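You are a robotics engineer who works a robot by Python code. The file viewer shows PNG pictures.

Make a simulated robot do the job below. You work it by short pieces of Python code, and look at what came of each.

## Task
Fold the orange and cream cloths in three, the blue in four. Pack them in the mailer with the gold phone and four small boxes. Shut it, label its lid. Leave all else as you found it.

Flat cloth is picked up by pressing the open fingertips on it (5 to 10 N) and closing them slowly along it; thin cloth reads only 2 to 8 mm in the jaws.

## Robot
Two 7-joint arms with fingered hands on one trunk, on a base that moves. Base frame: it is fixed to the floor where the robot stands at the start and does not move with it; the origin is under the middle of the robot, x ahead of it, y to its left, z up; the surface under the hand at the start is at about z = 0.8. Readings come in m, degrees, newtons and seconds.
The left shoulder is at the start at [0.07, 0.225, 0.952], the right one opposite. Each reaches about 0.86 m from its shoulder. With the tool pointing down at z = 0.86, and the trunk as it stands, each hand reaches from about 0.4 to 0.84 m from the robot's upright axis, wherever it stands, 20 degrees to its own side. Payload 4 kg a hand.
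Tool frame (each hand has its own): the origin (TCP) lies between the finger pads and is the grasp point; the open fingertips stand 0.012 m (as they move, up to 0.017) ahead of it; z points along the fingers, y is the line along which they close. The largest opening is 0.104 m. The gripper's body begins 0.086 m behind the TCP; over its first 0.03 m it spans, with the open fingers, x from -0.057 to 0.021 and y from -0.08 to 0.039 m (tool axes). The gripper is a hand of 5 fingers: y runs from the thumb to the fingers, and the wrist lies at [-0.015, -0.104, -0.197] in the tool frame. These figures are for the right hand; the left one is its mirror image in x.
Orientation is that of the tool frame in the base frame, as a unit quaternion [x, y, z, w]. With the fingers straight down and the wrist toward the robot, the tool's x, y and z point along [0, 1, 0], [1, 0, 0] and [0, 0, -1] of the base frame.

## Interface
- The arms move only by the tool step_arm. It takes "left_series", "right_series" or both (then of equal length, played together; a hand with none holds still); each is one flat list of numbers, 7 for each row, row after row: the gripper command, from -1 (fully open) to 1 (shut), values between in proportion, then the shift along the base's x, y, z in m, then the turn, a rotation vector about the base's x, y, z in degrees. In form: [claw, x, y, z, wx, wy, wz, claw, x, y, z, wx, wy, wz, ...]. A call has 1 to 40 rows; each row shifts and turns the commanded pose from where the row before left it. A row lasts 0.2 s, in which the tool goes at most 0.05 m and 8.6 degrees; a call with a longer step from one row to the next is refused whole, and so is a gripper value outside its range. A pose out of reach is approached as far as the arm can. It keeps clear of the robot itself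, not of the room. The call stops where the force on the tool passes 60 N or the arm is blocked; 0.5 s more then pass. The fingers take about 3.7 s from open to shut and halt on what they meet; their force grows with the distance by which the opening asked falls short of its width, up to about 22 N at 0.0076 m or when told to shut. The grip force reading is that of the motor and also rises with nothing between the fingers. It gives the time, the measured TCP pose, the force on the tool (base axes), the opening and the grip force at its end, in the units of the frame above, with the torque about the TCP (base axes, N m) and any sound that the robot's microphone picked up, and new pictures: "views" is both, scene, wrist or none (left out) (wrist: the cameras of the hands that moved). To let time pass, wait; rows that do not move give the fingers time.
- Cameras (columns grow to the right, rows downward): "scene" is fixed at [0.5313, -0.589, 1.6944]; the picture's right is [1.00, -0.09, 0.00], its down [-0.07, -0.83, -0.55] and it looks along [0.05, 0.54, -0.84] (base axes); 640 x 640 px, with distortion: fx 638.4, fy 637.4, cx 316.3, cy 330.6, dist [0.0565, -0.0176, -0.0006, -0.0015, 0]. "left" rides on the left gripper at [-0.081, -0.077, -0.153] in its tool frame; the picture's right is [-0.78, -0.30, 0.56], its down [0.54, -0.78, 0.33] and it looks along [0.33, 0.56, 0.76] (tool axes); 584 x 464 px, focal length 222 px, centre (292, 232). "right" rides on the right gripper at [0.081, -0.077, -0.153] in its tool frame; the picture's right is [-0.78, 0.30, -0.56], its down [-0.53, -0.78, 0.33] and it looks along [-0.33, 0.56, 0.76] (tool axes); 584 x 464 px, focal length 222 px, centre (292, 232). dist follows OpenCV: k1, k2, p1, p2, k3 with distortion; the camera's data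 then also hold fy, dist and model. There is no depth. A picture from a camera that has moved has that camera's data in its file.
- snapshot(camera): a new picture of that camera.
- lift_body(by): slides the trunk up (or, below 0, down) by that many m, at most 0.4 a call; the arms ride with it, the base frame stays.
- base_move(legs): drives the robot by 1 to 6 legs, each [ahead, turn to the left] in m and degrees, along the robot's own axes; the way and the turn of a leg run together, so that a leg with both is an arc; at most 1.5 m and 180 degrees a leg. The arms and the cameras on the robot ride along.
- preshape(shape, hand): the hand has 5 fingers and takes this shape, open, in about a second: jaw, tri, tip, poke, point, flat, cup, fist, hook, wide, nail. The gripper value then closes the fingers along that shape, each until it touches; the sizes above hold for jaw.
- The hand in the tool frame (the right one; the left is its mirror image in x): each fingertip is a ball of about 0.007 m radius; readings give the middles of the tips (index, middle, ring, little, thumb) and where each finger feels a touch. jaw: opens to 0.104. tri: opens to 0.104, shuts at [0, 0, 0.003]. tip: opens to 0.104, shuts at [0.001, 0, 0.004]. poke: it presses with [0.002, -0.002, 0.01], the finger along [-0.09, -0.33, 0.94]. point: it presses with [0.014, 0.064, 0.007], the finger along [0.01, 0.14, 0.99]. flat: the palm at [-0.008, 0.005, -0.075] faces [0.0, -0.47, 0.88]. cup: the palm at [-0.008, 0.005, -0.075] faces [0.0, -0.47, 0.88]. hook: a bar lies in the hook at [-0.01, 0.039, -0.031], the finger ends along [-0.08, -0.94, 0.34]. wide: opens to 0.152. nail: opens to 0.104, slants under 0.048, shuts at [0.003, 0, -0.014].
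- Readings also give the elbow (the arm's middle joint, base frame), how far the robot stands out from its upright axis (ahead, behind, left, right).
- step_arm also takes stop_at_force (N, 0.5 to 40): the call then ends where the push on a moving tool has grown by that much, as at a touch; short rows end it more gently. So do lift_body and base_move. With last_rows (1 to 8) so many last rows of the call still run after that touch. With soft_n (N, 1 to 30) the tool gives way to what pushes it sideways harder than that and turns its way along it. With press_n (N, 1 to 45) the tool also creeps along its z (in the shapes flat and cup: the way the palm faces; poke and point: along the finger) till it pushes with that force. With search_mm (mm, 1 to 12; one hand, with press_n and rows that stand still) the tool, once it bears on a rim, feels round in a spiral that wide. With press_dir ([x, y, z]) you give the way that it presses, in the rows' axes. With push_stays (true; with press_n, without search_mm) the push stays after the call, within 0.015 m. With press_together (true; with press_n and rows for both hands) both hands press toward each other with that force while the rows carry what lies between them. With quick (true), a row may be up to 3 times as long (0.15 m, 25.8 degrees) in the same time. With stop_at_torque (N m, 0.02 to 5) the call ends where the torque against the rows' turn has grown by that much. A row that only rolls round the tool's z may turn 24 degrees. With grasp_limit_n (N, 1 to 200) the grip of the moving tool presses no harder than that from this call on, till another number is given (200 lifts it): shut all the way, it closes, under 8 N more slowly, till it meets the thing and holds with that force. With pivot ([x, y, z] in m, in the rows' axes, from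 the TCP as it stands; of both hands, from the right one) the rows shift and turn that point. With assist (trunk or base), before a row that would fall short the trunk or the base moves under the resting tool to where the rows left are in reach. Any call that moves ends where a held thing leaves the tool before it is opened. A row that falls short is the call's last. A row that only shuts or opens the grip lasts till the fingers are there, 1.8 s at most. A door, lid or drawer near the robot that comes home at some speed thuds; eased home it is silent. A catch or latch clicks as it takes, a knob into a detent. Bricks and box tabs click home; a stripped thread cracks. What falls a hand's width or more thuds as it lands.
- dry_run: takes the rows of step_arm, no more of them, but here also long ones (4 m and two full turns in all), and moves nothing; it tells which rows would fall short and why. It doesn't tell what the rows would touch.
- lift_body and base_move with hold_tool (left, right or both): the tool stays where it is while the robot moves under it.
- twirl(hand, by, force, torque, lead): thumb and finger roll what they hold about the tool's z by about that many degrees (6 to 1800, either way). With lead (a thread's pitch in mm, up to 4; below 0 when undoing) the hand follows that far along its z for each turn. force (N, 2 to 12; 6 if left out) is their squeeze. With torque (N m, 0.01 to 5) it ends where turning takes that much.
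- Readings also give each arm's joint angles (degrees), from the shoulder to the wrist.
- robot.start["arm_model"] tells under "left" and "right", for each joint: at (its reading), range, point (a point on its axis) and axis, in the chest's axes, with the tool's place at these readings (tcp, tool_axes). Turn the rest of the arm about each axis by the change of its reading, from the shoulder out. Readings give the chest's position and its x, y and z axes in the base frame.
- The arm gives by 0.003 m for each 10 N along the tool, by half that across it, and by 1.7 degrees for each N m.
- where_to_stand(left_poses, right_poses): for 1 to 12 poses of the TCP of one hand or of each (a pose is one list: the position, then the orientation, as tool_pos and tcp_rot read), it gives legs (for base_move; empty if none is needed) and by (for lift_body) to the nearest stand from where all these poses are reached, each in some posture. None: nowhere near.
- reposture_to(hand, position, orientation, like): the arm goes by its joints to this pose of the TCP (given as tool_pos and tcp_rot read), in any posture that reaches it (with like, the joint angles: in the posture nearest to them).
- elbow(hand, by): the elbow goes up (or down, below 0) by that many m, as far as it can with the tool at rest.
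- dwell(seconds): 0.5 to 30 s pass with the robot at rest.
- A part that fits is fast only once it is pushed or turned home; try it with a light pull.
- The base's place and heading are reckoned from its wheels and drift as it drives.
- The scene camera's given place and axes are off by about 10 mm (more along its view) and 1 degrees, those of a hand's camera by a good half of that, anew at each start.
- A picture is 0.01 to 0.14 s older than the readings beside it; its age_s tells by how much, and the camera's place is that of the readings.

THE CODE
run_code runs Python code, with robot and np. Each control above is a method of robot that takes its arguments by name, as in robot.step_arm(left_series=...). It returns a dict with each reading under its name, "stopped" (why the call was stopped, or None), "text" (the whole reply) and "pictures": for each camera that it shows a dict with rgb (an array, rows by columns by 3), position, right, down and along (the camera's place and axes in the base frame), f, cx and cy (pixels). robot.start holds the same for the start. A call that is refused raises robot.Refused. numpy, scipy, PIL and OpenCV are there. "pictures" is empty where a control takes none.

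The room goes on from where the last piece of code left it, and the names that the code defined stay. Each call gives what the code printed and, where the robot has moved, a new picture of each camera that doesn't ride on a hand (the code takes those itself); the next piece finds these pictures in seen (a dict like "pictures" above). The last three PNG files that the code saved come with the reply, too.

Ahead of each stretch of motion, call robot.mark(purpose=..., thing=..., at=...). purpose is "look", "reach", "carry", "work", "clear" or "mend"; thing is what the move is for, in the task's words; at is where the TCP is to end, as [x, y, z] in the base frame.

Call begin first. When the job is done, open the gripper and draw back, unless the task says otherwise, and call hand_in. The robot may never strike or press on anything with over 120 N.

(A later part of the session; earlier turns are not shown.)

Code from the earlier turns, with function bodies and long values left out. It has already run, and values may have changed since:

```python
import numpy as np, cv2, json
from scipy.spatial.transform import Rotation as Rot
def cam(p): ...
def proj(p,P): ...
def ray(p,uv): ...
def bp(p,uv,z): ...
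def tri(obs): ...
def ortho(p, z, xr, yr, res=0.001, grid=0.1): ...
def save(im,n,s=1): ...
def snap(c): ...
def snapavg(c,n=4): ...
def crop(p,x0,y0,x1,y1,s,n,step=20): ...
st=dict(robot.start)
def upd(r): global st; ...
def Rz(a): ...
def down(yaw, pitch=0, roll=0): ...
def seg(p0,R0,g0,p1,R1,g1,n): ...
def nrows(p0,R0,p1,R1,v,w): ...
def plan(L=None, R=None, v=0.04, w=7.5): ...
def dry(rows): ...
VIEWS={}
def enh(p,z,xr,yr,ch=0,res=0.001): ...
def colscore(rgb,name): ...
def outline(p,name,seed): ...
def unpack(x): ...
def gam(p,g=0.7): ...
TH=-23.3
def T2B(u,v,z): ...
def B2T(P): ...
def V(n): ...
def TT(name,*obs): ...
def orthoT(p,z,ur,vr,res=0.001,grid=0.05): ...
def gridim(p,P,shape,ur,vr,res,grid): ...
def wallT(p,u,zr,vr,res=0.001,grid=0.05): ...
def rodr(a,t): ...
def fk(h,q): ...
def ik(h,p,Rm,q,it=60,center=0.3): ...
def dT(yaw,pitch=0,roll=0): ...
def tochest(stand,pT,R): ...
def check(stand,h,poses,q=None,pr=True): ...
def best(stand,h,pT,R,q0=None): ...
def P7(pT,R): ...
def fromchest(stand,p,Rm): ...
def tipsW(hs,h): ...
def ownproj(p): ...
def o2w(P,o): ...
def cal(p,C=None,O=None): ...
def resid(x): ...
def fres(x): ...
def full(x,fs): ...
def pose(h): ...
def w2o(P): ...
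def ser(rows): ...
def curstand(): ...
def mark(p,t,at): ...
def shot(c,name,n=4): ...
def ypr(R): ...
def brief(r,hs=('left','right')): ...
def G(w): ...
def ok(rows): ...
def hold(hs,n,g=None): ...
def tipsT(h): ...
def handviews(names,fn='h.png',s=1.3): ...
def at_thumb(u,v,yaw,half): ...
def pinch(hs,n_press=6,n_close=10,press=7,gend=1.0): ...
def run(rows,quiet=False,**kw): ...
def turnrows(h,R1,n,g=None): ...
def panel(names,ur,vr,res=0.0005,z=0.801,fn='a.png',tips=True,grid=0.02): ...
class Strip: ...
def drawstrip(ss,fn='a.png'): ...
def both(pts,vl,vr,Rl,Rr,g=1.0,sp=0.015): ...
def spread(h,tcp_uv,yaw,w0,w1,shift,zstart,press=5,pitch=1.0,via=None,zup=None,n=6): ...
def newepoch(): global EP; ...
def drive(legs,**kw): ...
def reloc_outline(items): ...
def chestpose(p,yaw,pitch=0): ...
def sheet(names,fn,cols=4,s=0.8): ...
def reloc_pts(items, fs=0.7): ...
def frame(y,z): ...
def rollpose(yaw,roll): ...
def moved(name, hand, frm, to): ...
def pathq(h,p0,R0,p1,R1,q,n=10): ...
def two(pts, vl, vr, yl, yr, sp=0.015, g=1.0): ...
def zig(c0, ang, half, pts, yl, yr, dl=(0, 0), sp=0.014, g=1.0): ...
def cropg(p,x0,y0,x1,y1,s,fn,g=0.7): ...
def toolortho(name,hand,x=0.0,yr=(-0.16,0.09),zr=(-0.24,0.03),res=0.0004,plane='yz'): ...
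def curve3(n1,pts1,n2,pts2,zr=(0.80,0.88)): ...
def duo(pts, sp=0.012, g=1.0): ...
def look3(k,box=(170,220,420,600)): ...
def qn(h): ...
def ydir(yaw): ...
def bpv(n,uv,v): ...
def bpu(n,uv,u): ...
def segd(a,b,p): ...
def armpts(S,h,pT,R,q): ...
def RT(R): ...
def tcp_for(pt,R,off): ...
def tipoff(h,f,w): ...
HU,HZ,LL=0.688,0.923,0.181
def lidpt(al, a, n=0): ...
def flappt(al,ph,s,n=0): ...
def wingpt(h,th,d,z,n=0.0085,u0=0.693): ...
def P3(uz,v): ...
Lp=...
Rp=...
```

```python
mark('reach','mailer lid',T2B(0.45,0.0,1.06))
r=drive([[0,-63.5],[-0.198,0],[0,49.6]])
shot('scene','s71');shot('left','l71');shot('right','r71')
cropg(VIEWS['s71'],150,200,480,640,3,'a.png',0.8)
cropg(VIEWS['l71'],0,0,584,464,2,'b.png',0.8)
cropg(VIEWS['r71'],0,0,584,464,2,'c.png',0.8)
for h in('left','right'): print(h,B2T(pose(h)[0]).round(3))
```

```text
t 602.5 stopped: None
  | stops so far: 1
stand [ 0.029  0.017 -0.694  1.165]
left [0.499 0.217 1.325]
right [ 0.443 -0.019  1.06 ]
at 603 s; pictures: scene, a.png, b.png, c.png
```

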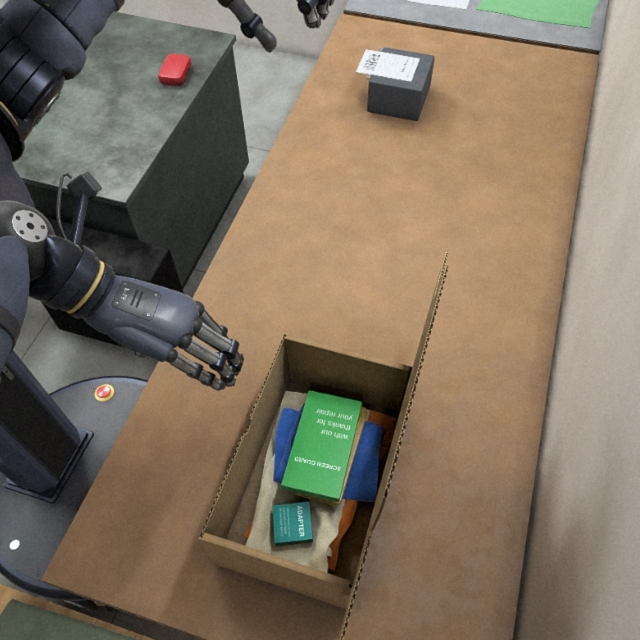

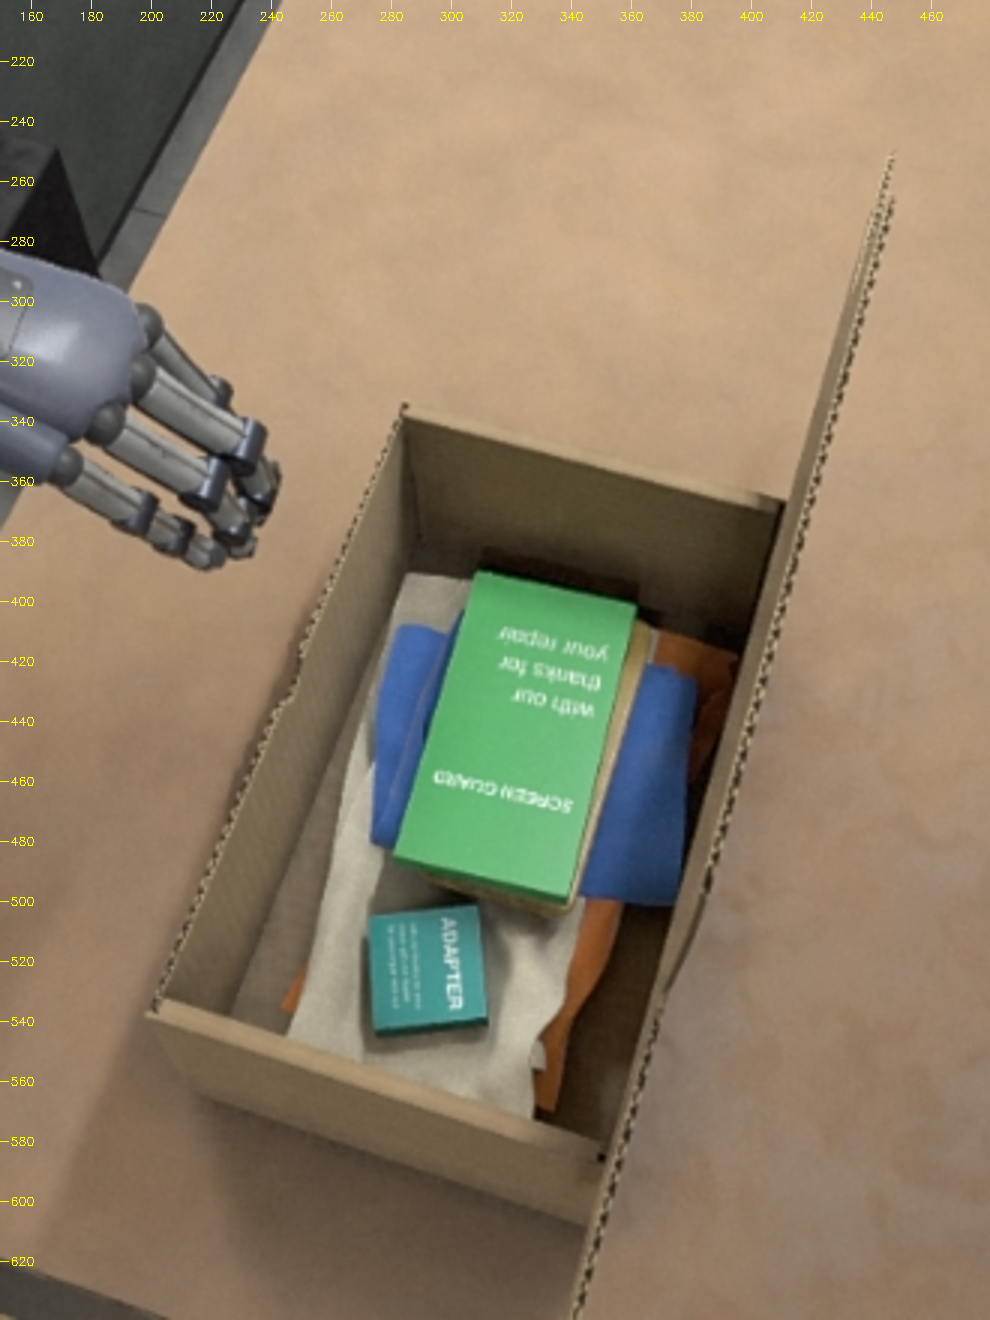

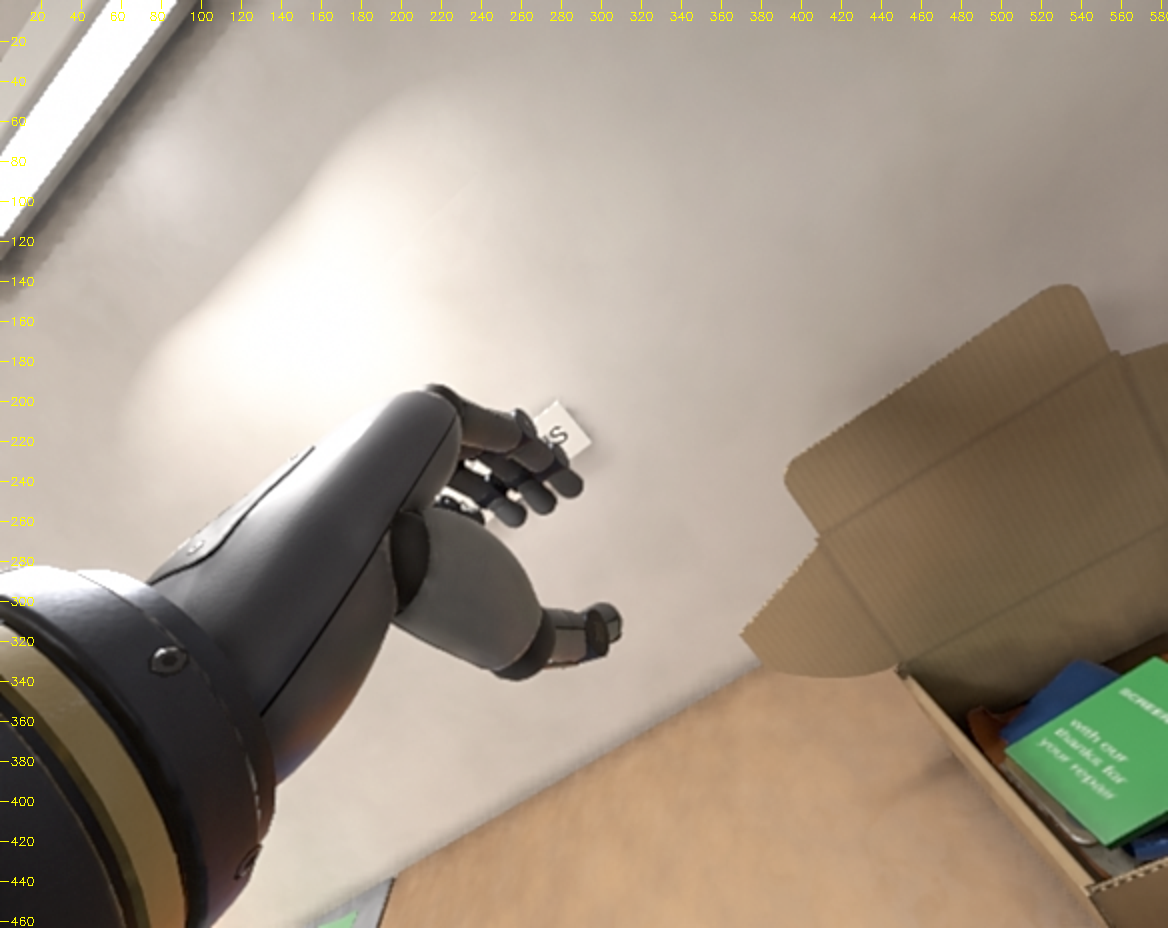

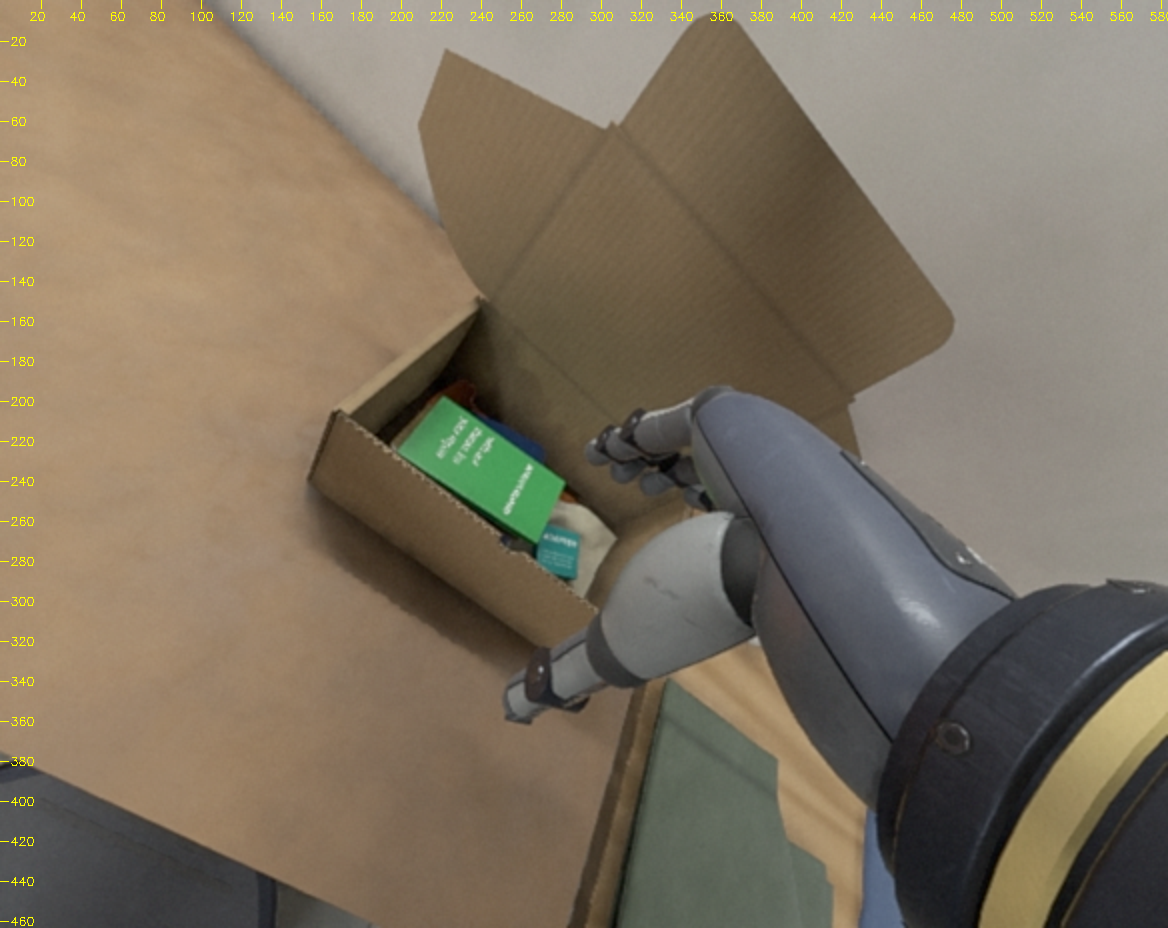

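```python
cropg(VIEWS['l71'],360,130,584,464,4,'a.png',0.75)
cropg(VIEWS['r71'],140,0,340,260,5,'b.png',0.75)
cropg(VIEWS['r71'],300,0,500,260,5,'c.png',0.75)
```

```text
at 603 s; pictures: a.png, b.png, c.png
```

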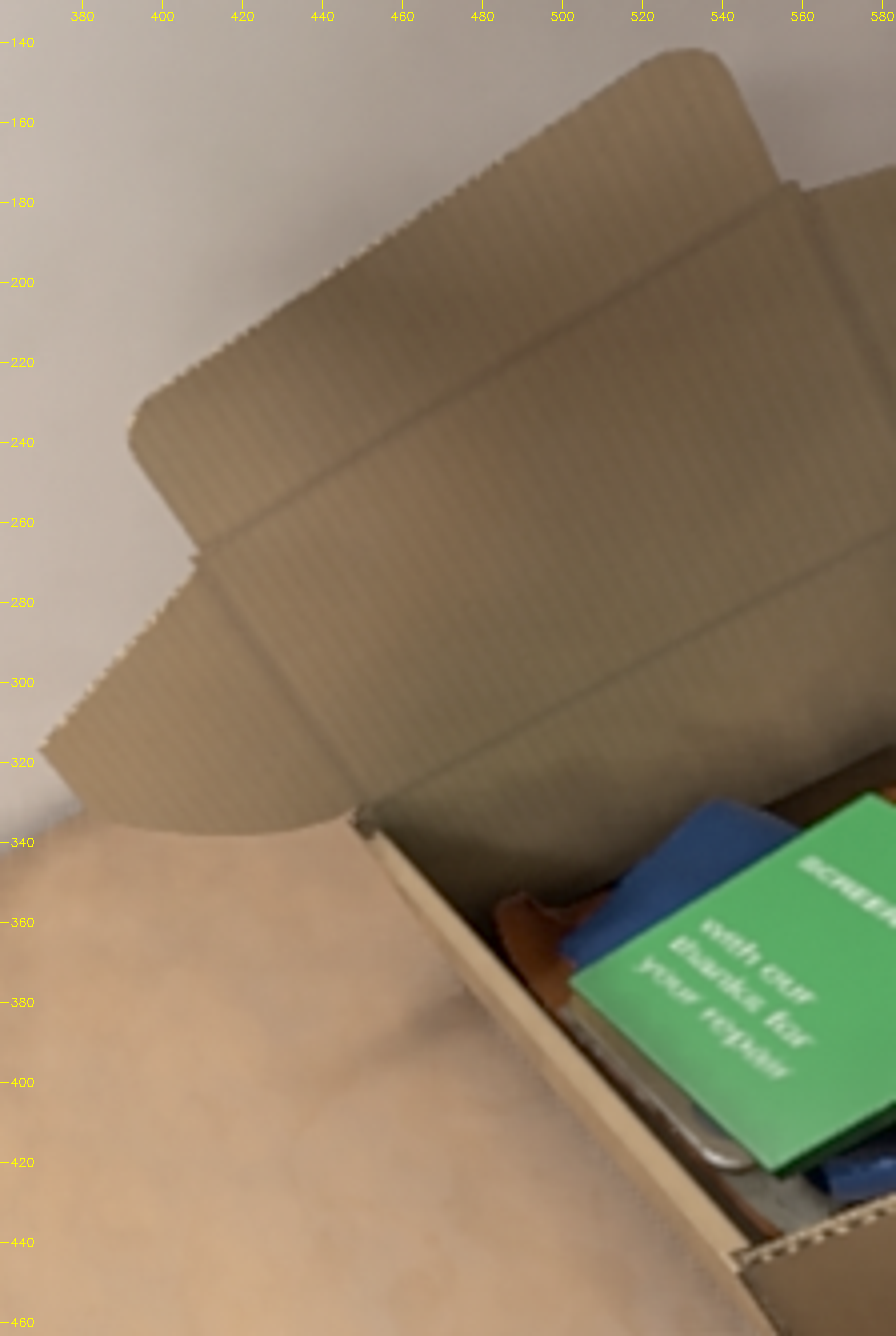

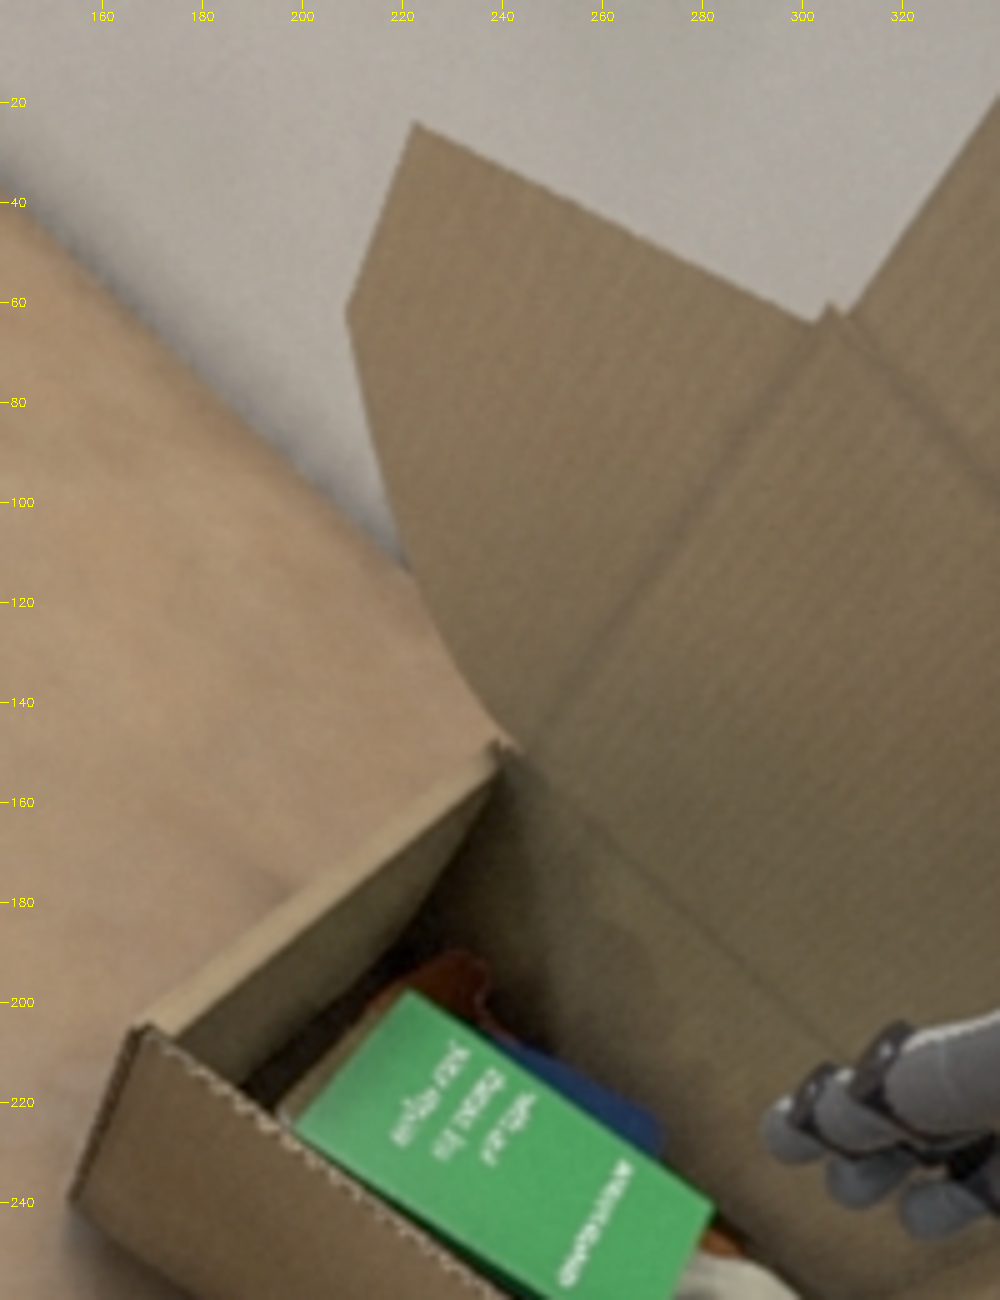

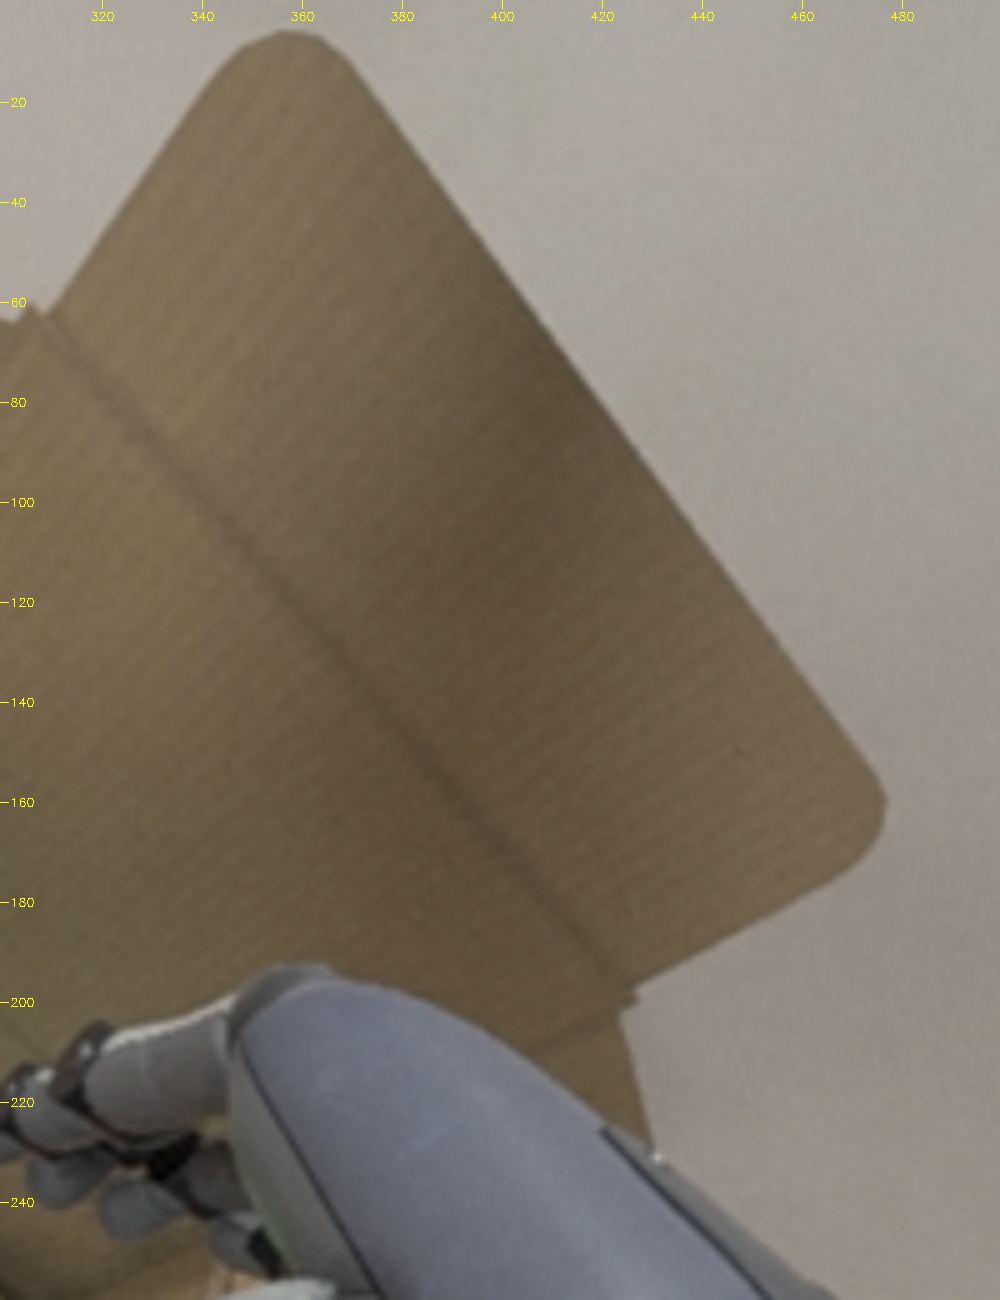

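```python
reloc_pts([('FL top',None,[('s71',(284.5,334)),('l71',(542.7,443)),('r71',(166.8,204.6))]),
 ('wing tip',None,[('s71',(447,251.5)),('l71',(369.2,316.3)),('r71',(222.6,23.8))]),
 ('guard BL',None,[('s71',(362,401)),('l71',(502,375)),('r71',(221.4,197.4))]),
 ('guard BR',None,[('s71',(338.5,498)),('l71',(576.7,327.7)),('r71',(282.4,241))]),
 ('guard FL',None,[('s71',(309,390.3)),('l71',(553.7,422.5)),('r71',(198.3,225.4))]),
 ('crease L',None,[('l71',(406.7,268.7)),('r71',(305.4,60.2))]),
 ('crease R',None,[('l71',(558.5,174.6)),('r71',(427.2,199.4))]),
 ('wing low',None,[('l71',(381.5,333)),('r71',(208.7,62.2))]),
 ('BL top',None,[('l71',(447.5,334)),('r71',(238.6,147.8))]),
 ('FL bottom',0.7998,[('r71',(153.3,239)),('r70',(89.5,252))])][:9])
import numpy as np
a=orthoT(V('s71'),0.923,(0.48,0.74),(-0.22,0.16),0.0004,0.02)
b=wallT(V('l71'),0.695,(0.9,1.2),(-0.3,0.25),0.0005,0.02)
c=wallT(V('r71'),0.695,(0.9,1.2),(-0.3,0.25),0.0005,0.02)
save(a,'a.png');save(b,'b.png');save(c,'c.png')
```

```text
odo [-0.0036  0.0141 -0.0331] -> [-0.0021  0.0093 -0.0319] rms 0.52 max 1.86
  FL top [0.5064 0.1162 0.9266]
  wing tip [0.6958 0.2187 1.0571]
  guard BL [0.6307 0.0843 0.8509]
  guard BR [ 0.6414 -0.0646  0.8588]
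  guard FL [0.5513 0.0777 0.8505]
  crease L [0.7009 0.1065 1.1029]
  crease R [ 0.6971 -0.1675  1.1052]
  wing low [0.7028 0.2231 0.9977]
  BL top [0.6891 0.1165 0.9248]
[ 0.032  0.013 -0.629  1.165]
at 603 s; pictures: a.png, b.png, c.png
```

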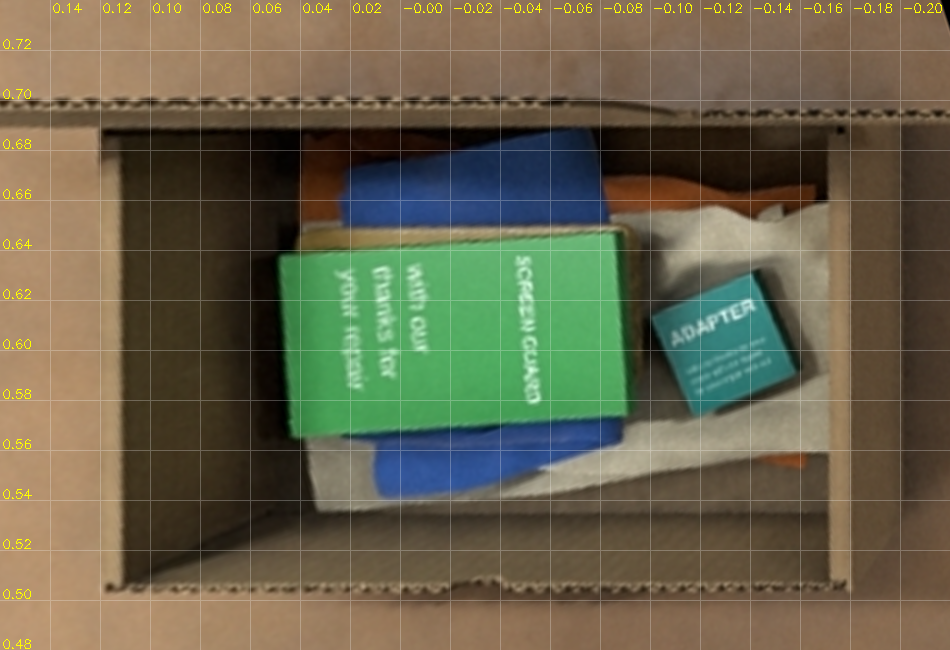

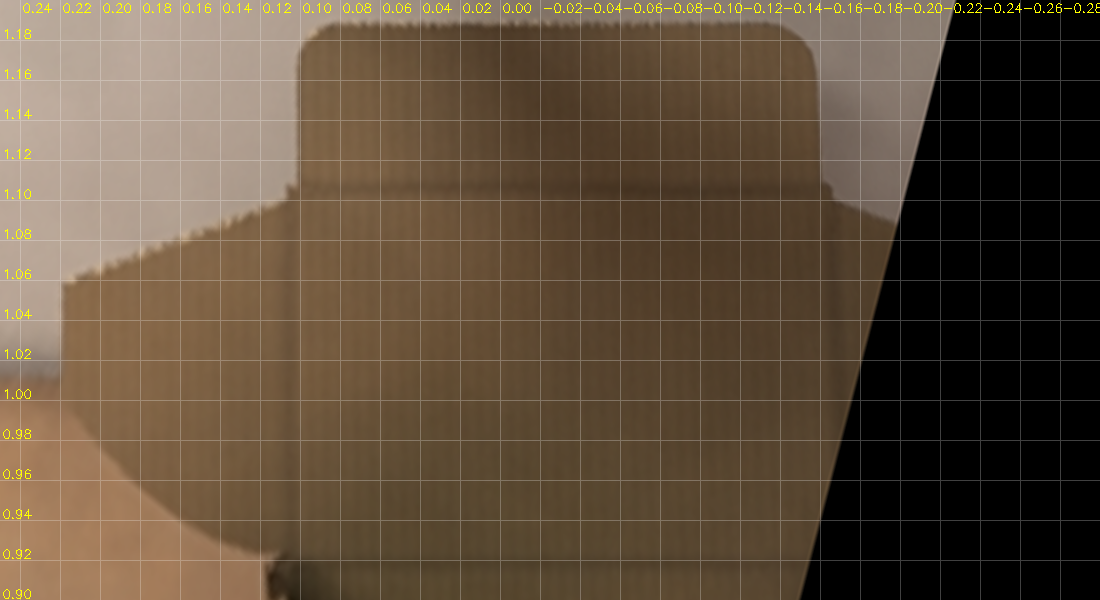

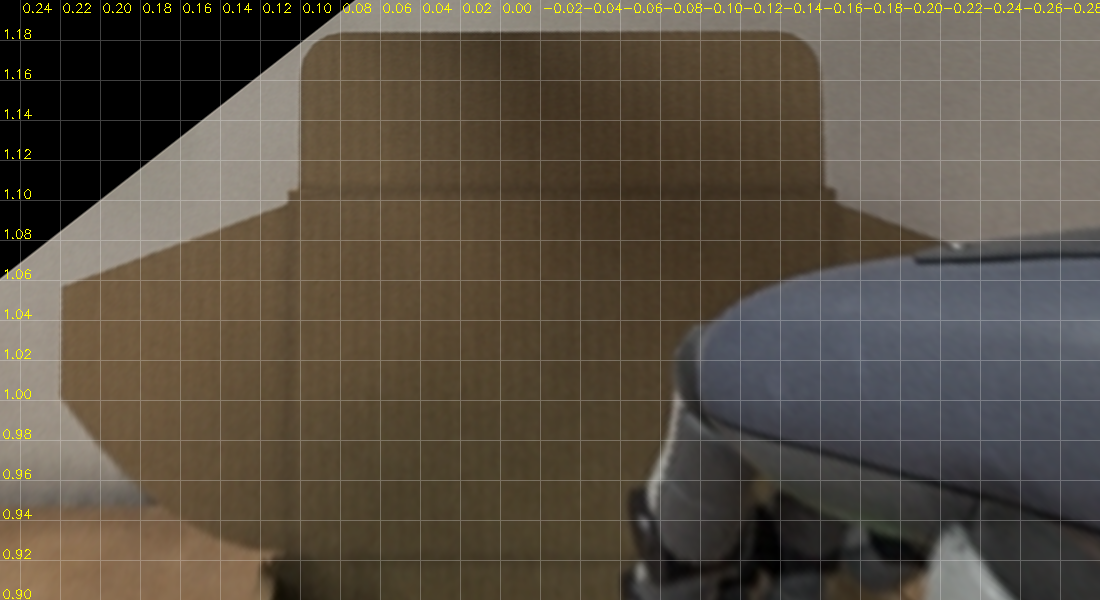

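```python
HU,HZ,LL=0.689,0.922,0.182
RL=dT(0,0,-20);RR=dT(0,0)
g5=G(0.05)
L=[(T2B(0.60,0.18,1.26),dT(-4,20,-9),g5),(T2B(0.695,0.145,1.16),dT(0,3,-19),g5),(T2B(0.709,0.132,1.115),RL,g5,0.025),(T2B(0.712,0.126,1.064),RL,g5,0.02)]
R=[(T2B(0.55,-0.05,1.19),dT(4,3),G(0.075)),(T2B(0.64,-0.068,1.228),RR,G(0.058)),(T2B(0.688,-0.072,1.222),RR,g5,0.025),(T2B(0.69,-0.072,1.17),RR,g5,0.02)]
rows=plan(L=L,R=R);print(len(rows['left']))
if ok(rows):
    mark('reach','mailer front flap',T2B(0.69,-0.072,1.17))
    run(rows)
    look3(72,(250,200,560,640))
    print(tipsT('left').round(3),tipsT('right').round(3))
```

```text
14
t 605.9 stopped: None
  left uvz [0.7109 0.1267 1.0635] ypr [ -0.2   0.2 -20. ] F [-1.  -1.7  0. ] w 0.0498 gf 0.1 J [103  37 -96  82  83 -55  58] elb [0.38 0.42 1.22]
  right uvz [ 0.6892 -0.071   1.1704] ypr [-0.   0.1  0.1] F [-0.8  0.3  1.4] w 0.0498 gf 0.1 J [110  21 -85  72  75 -84  51] elb [ 0.39 -0.31  1.27]
  | stops so far: 1
[[0.743 0.12  1.062]
 [0.743 0.135 1.056]
 [0.744 0.151 1.055]
 [0.746 0.171 1.061]
 [0.678 0.125 1.06 ]] [[ 0.721 -0.066  1.167]
 [ 0.721 -0.082  1.167]
 [ 0.722 -0.098  1.171]
 [ 0.723 -0.114  1.182]
 [ 0.656 -0.071  1.167]]
at 606 s; pictures: scene, b.png, c.png, a.png
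```

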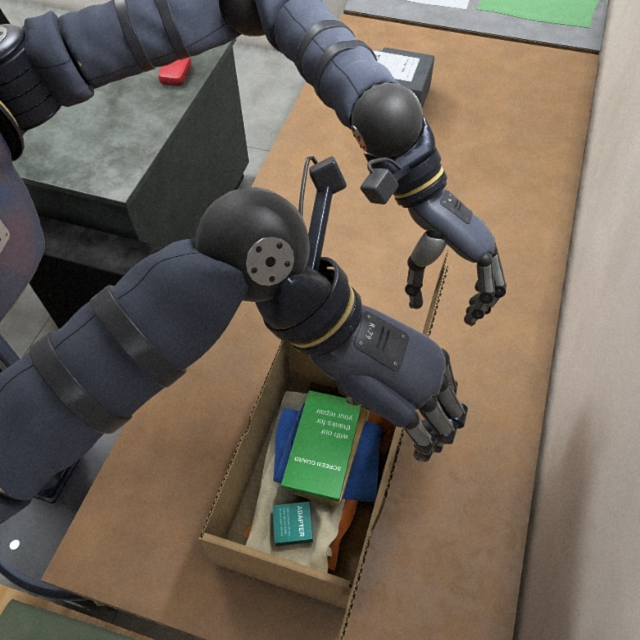

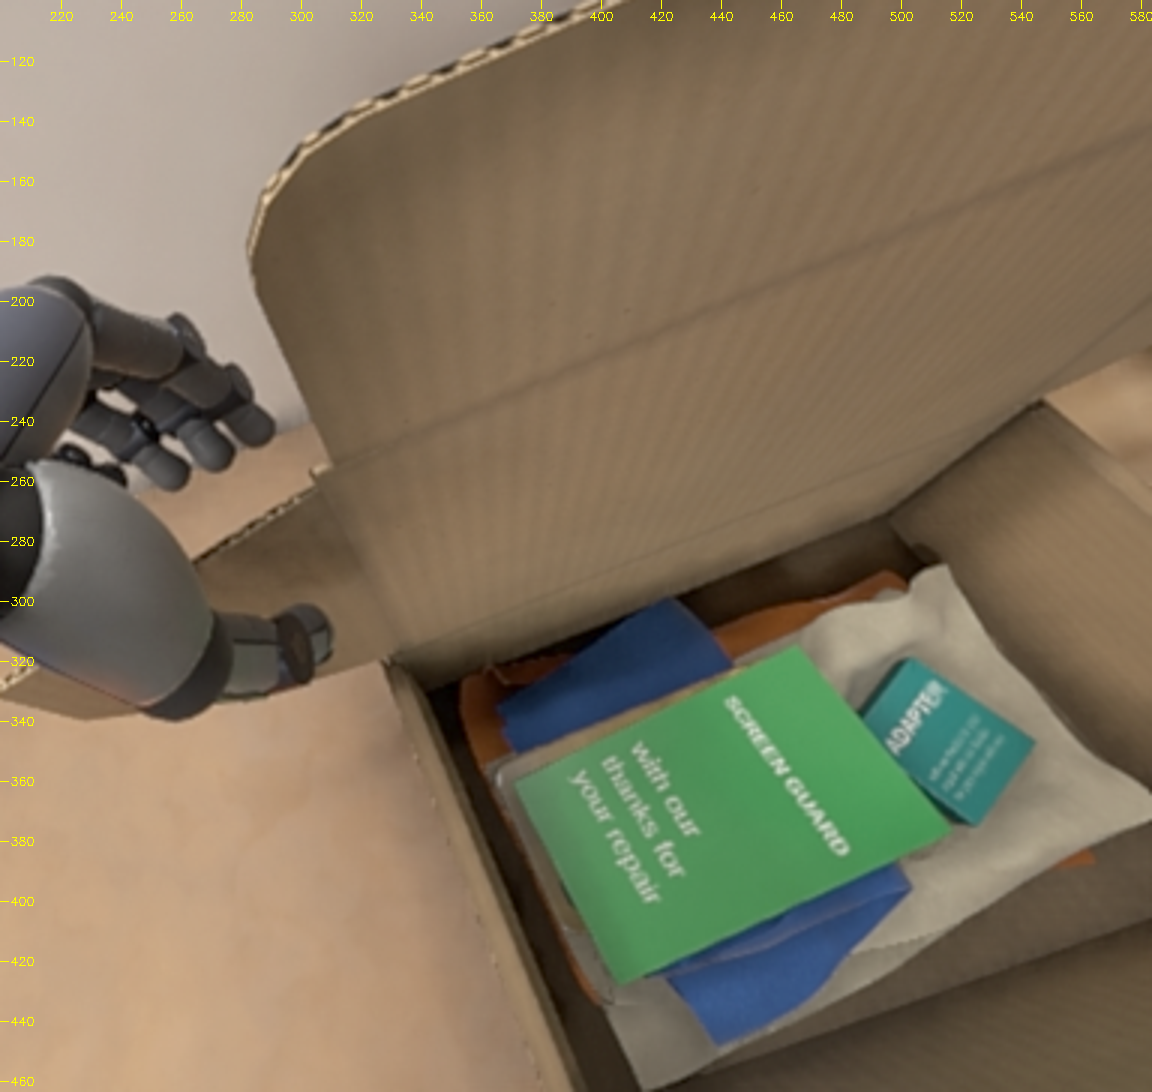

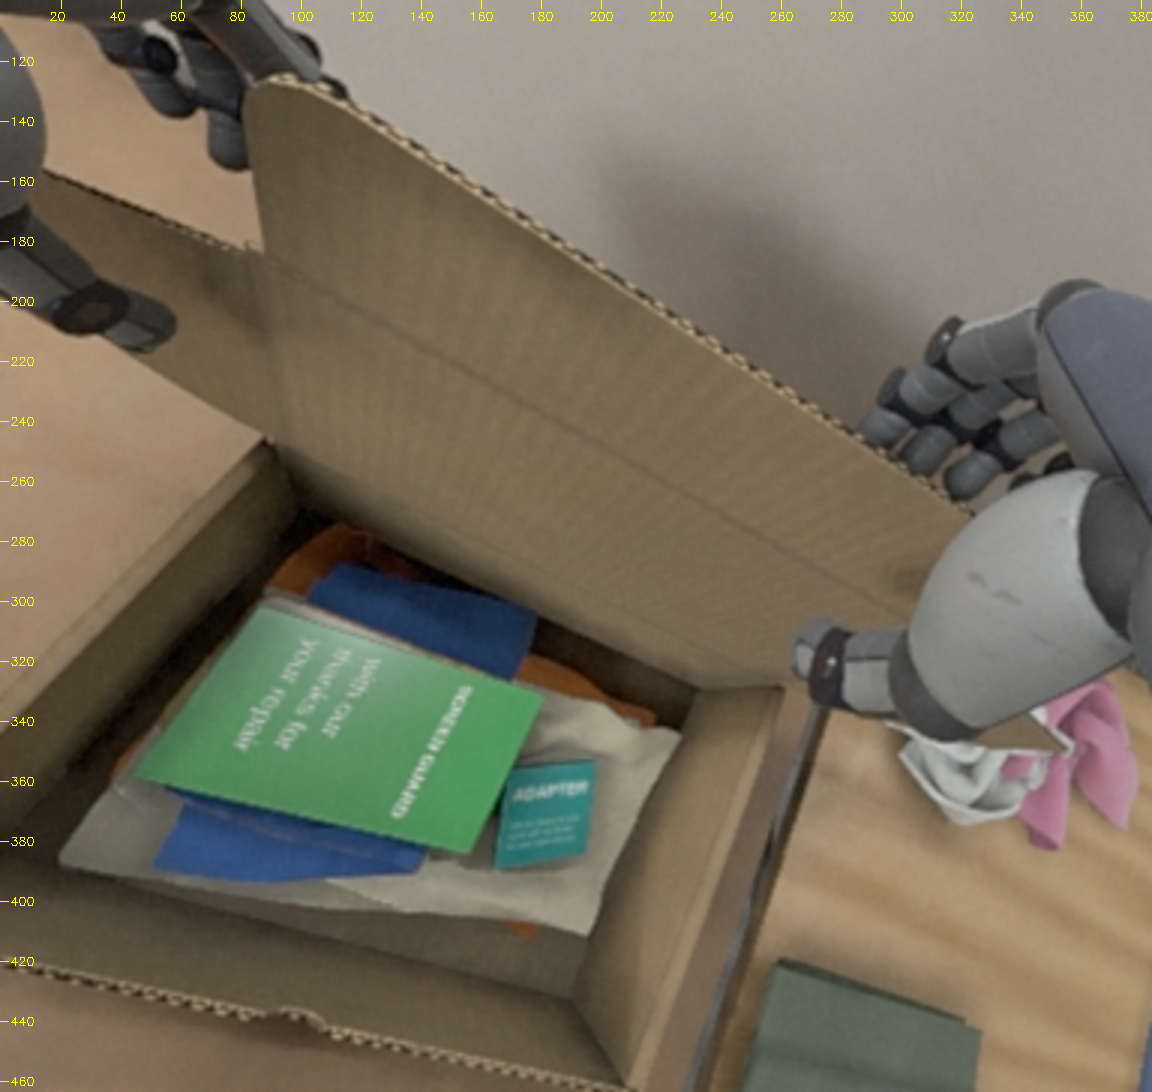

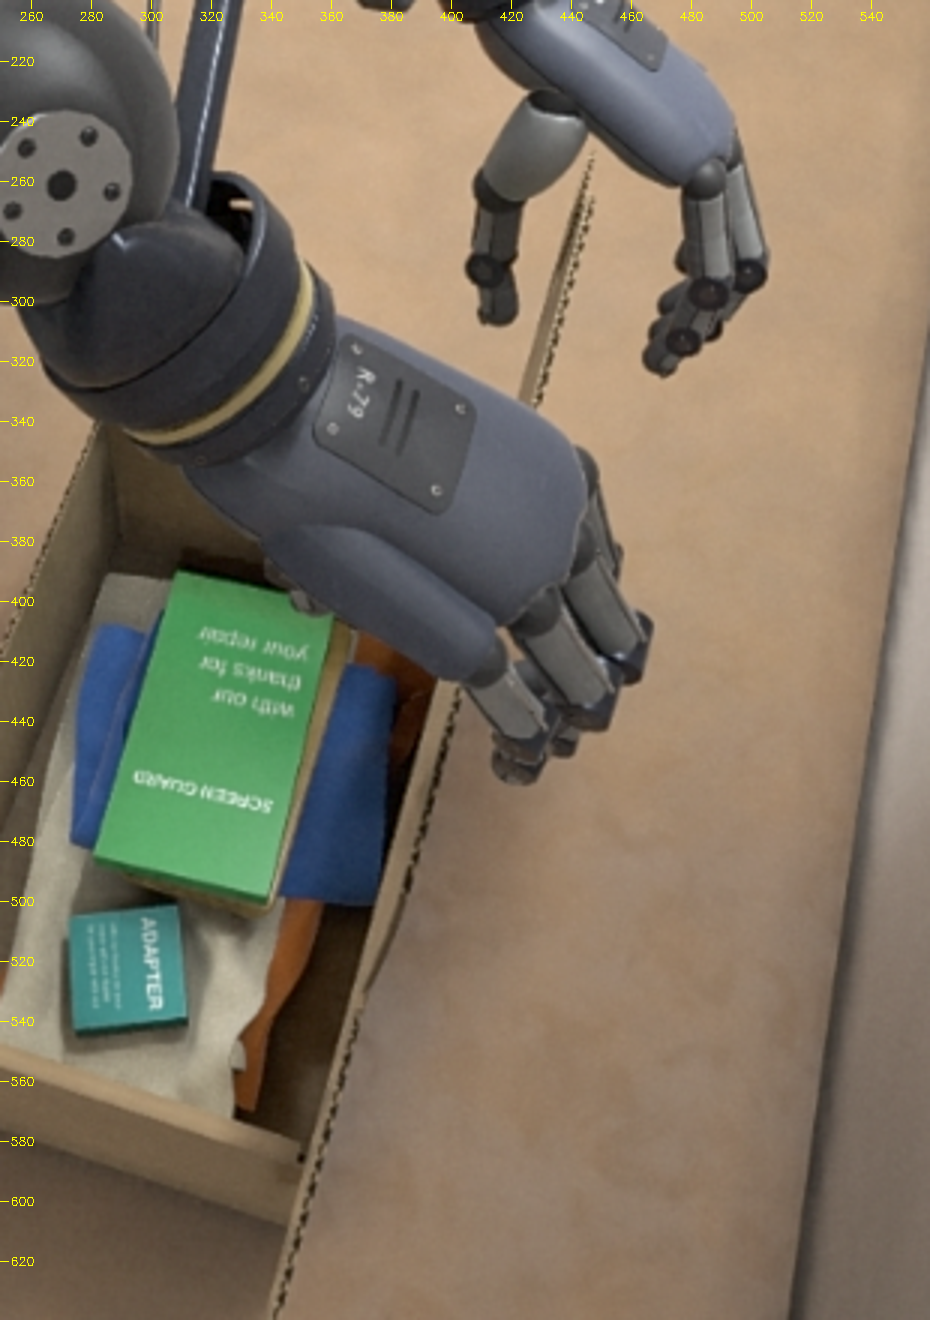

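```python
pl=np.array([0.7185,0.120,1.064])
def rflap(al,ph,s=0.062,R=None,v=-0.066,w=0.05):
    R=RR if R is None else R
    return T2B(*tcp_for(P3(flappt(al,ph,s,0.0085),v),R,tipoff('right','i',w)))
phs=[0,12,24,36,48,60]
L=[(T2B(*pl),RL,g5,0.012)]*len(phs)
R=[(rflap(91.5,ph),RR,g5,0.015) for ph in phs]
rows=plan(L=L,R=R);print(len(rows['left']))
if ok(rows):
    mark('work','mailer front flap',R[-1][0])
    run(rows)
    look3(73,(200,200,520,640))
```

```text
7
t 607.8 stopped: None
  left uvz [0.7185 0.1187 1.0628] ypr [ -0.2   0.2 -19.9] F [-4.5 -2.2 -1.4] w 0.0497 gf 0.0 J [102  35 -96  80  83 -55  57] elb [0.38 0.41 1.22]
  right uvz [ 0.6143 -0.072   1.1487] ypr [-0.1  0.4  0.2] F [3.3 0.5 4.6] w 0.0505 gf 0.0 J [110  29 -85  95  75 -87  65] elb [ 0.38 -0.36  1.27]
  | left_touch: [-, -, -, -, [-0.0018, -0.0266, 0.0018]]
  | right_touch: [[0.0071, 0.0283, 0.0047], [-0.0103, 0.0252, 0.005], -, -, -]
  | stops so far: 1
at 608 s; pictures: scene, b.png, c.png, a.png
```

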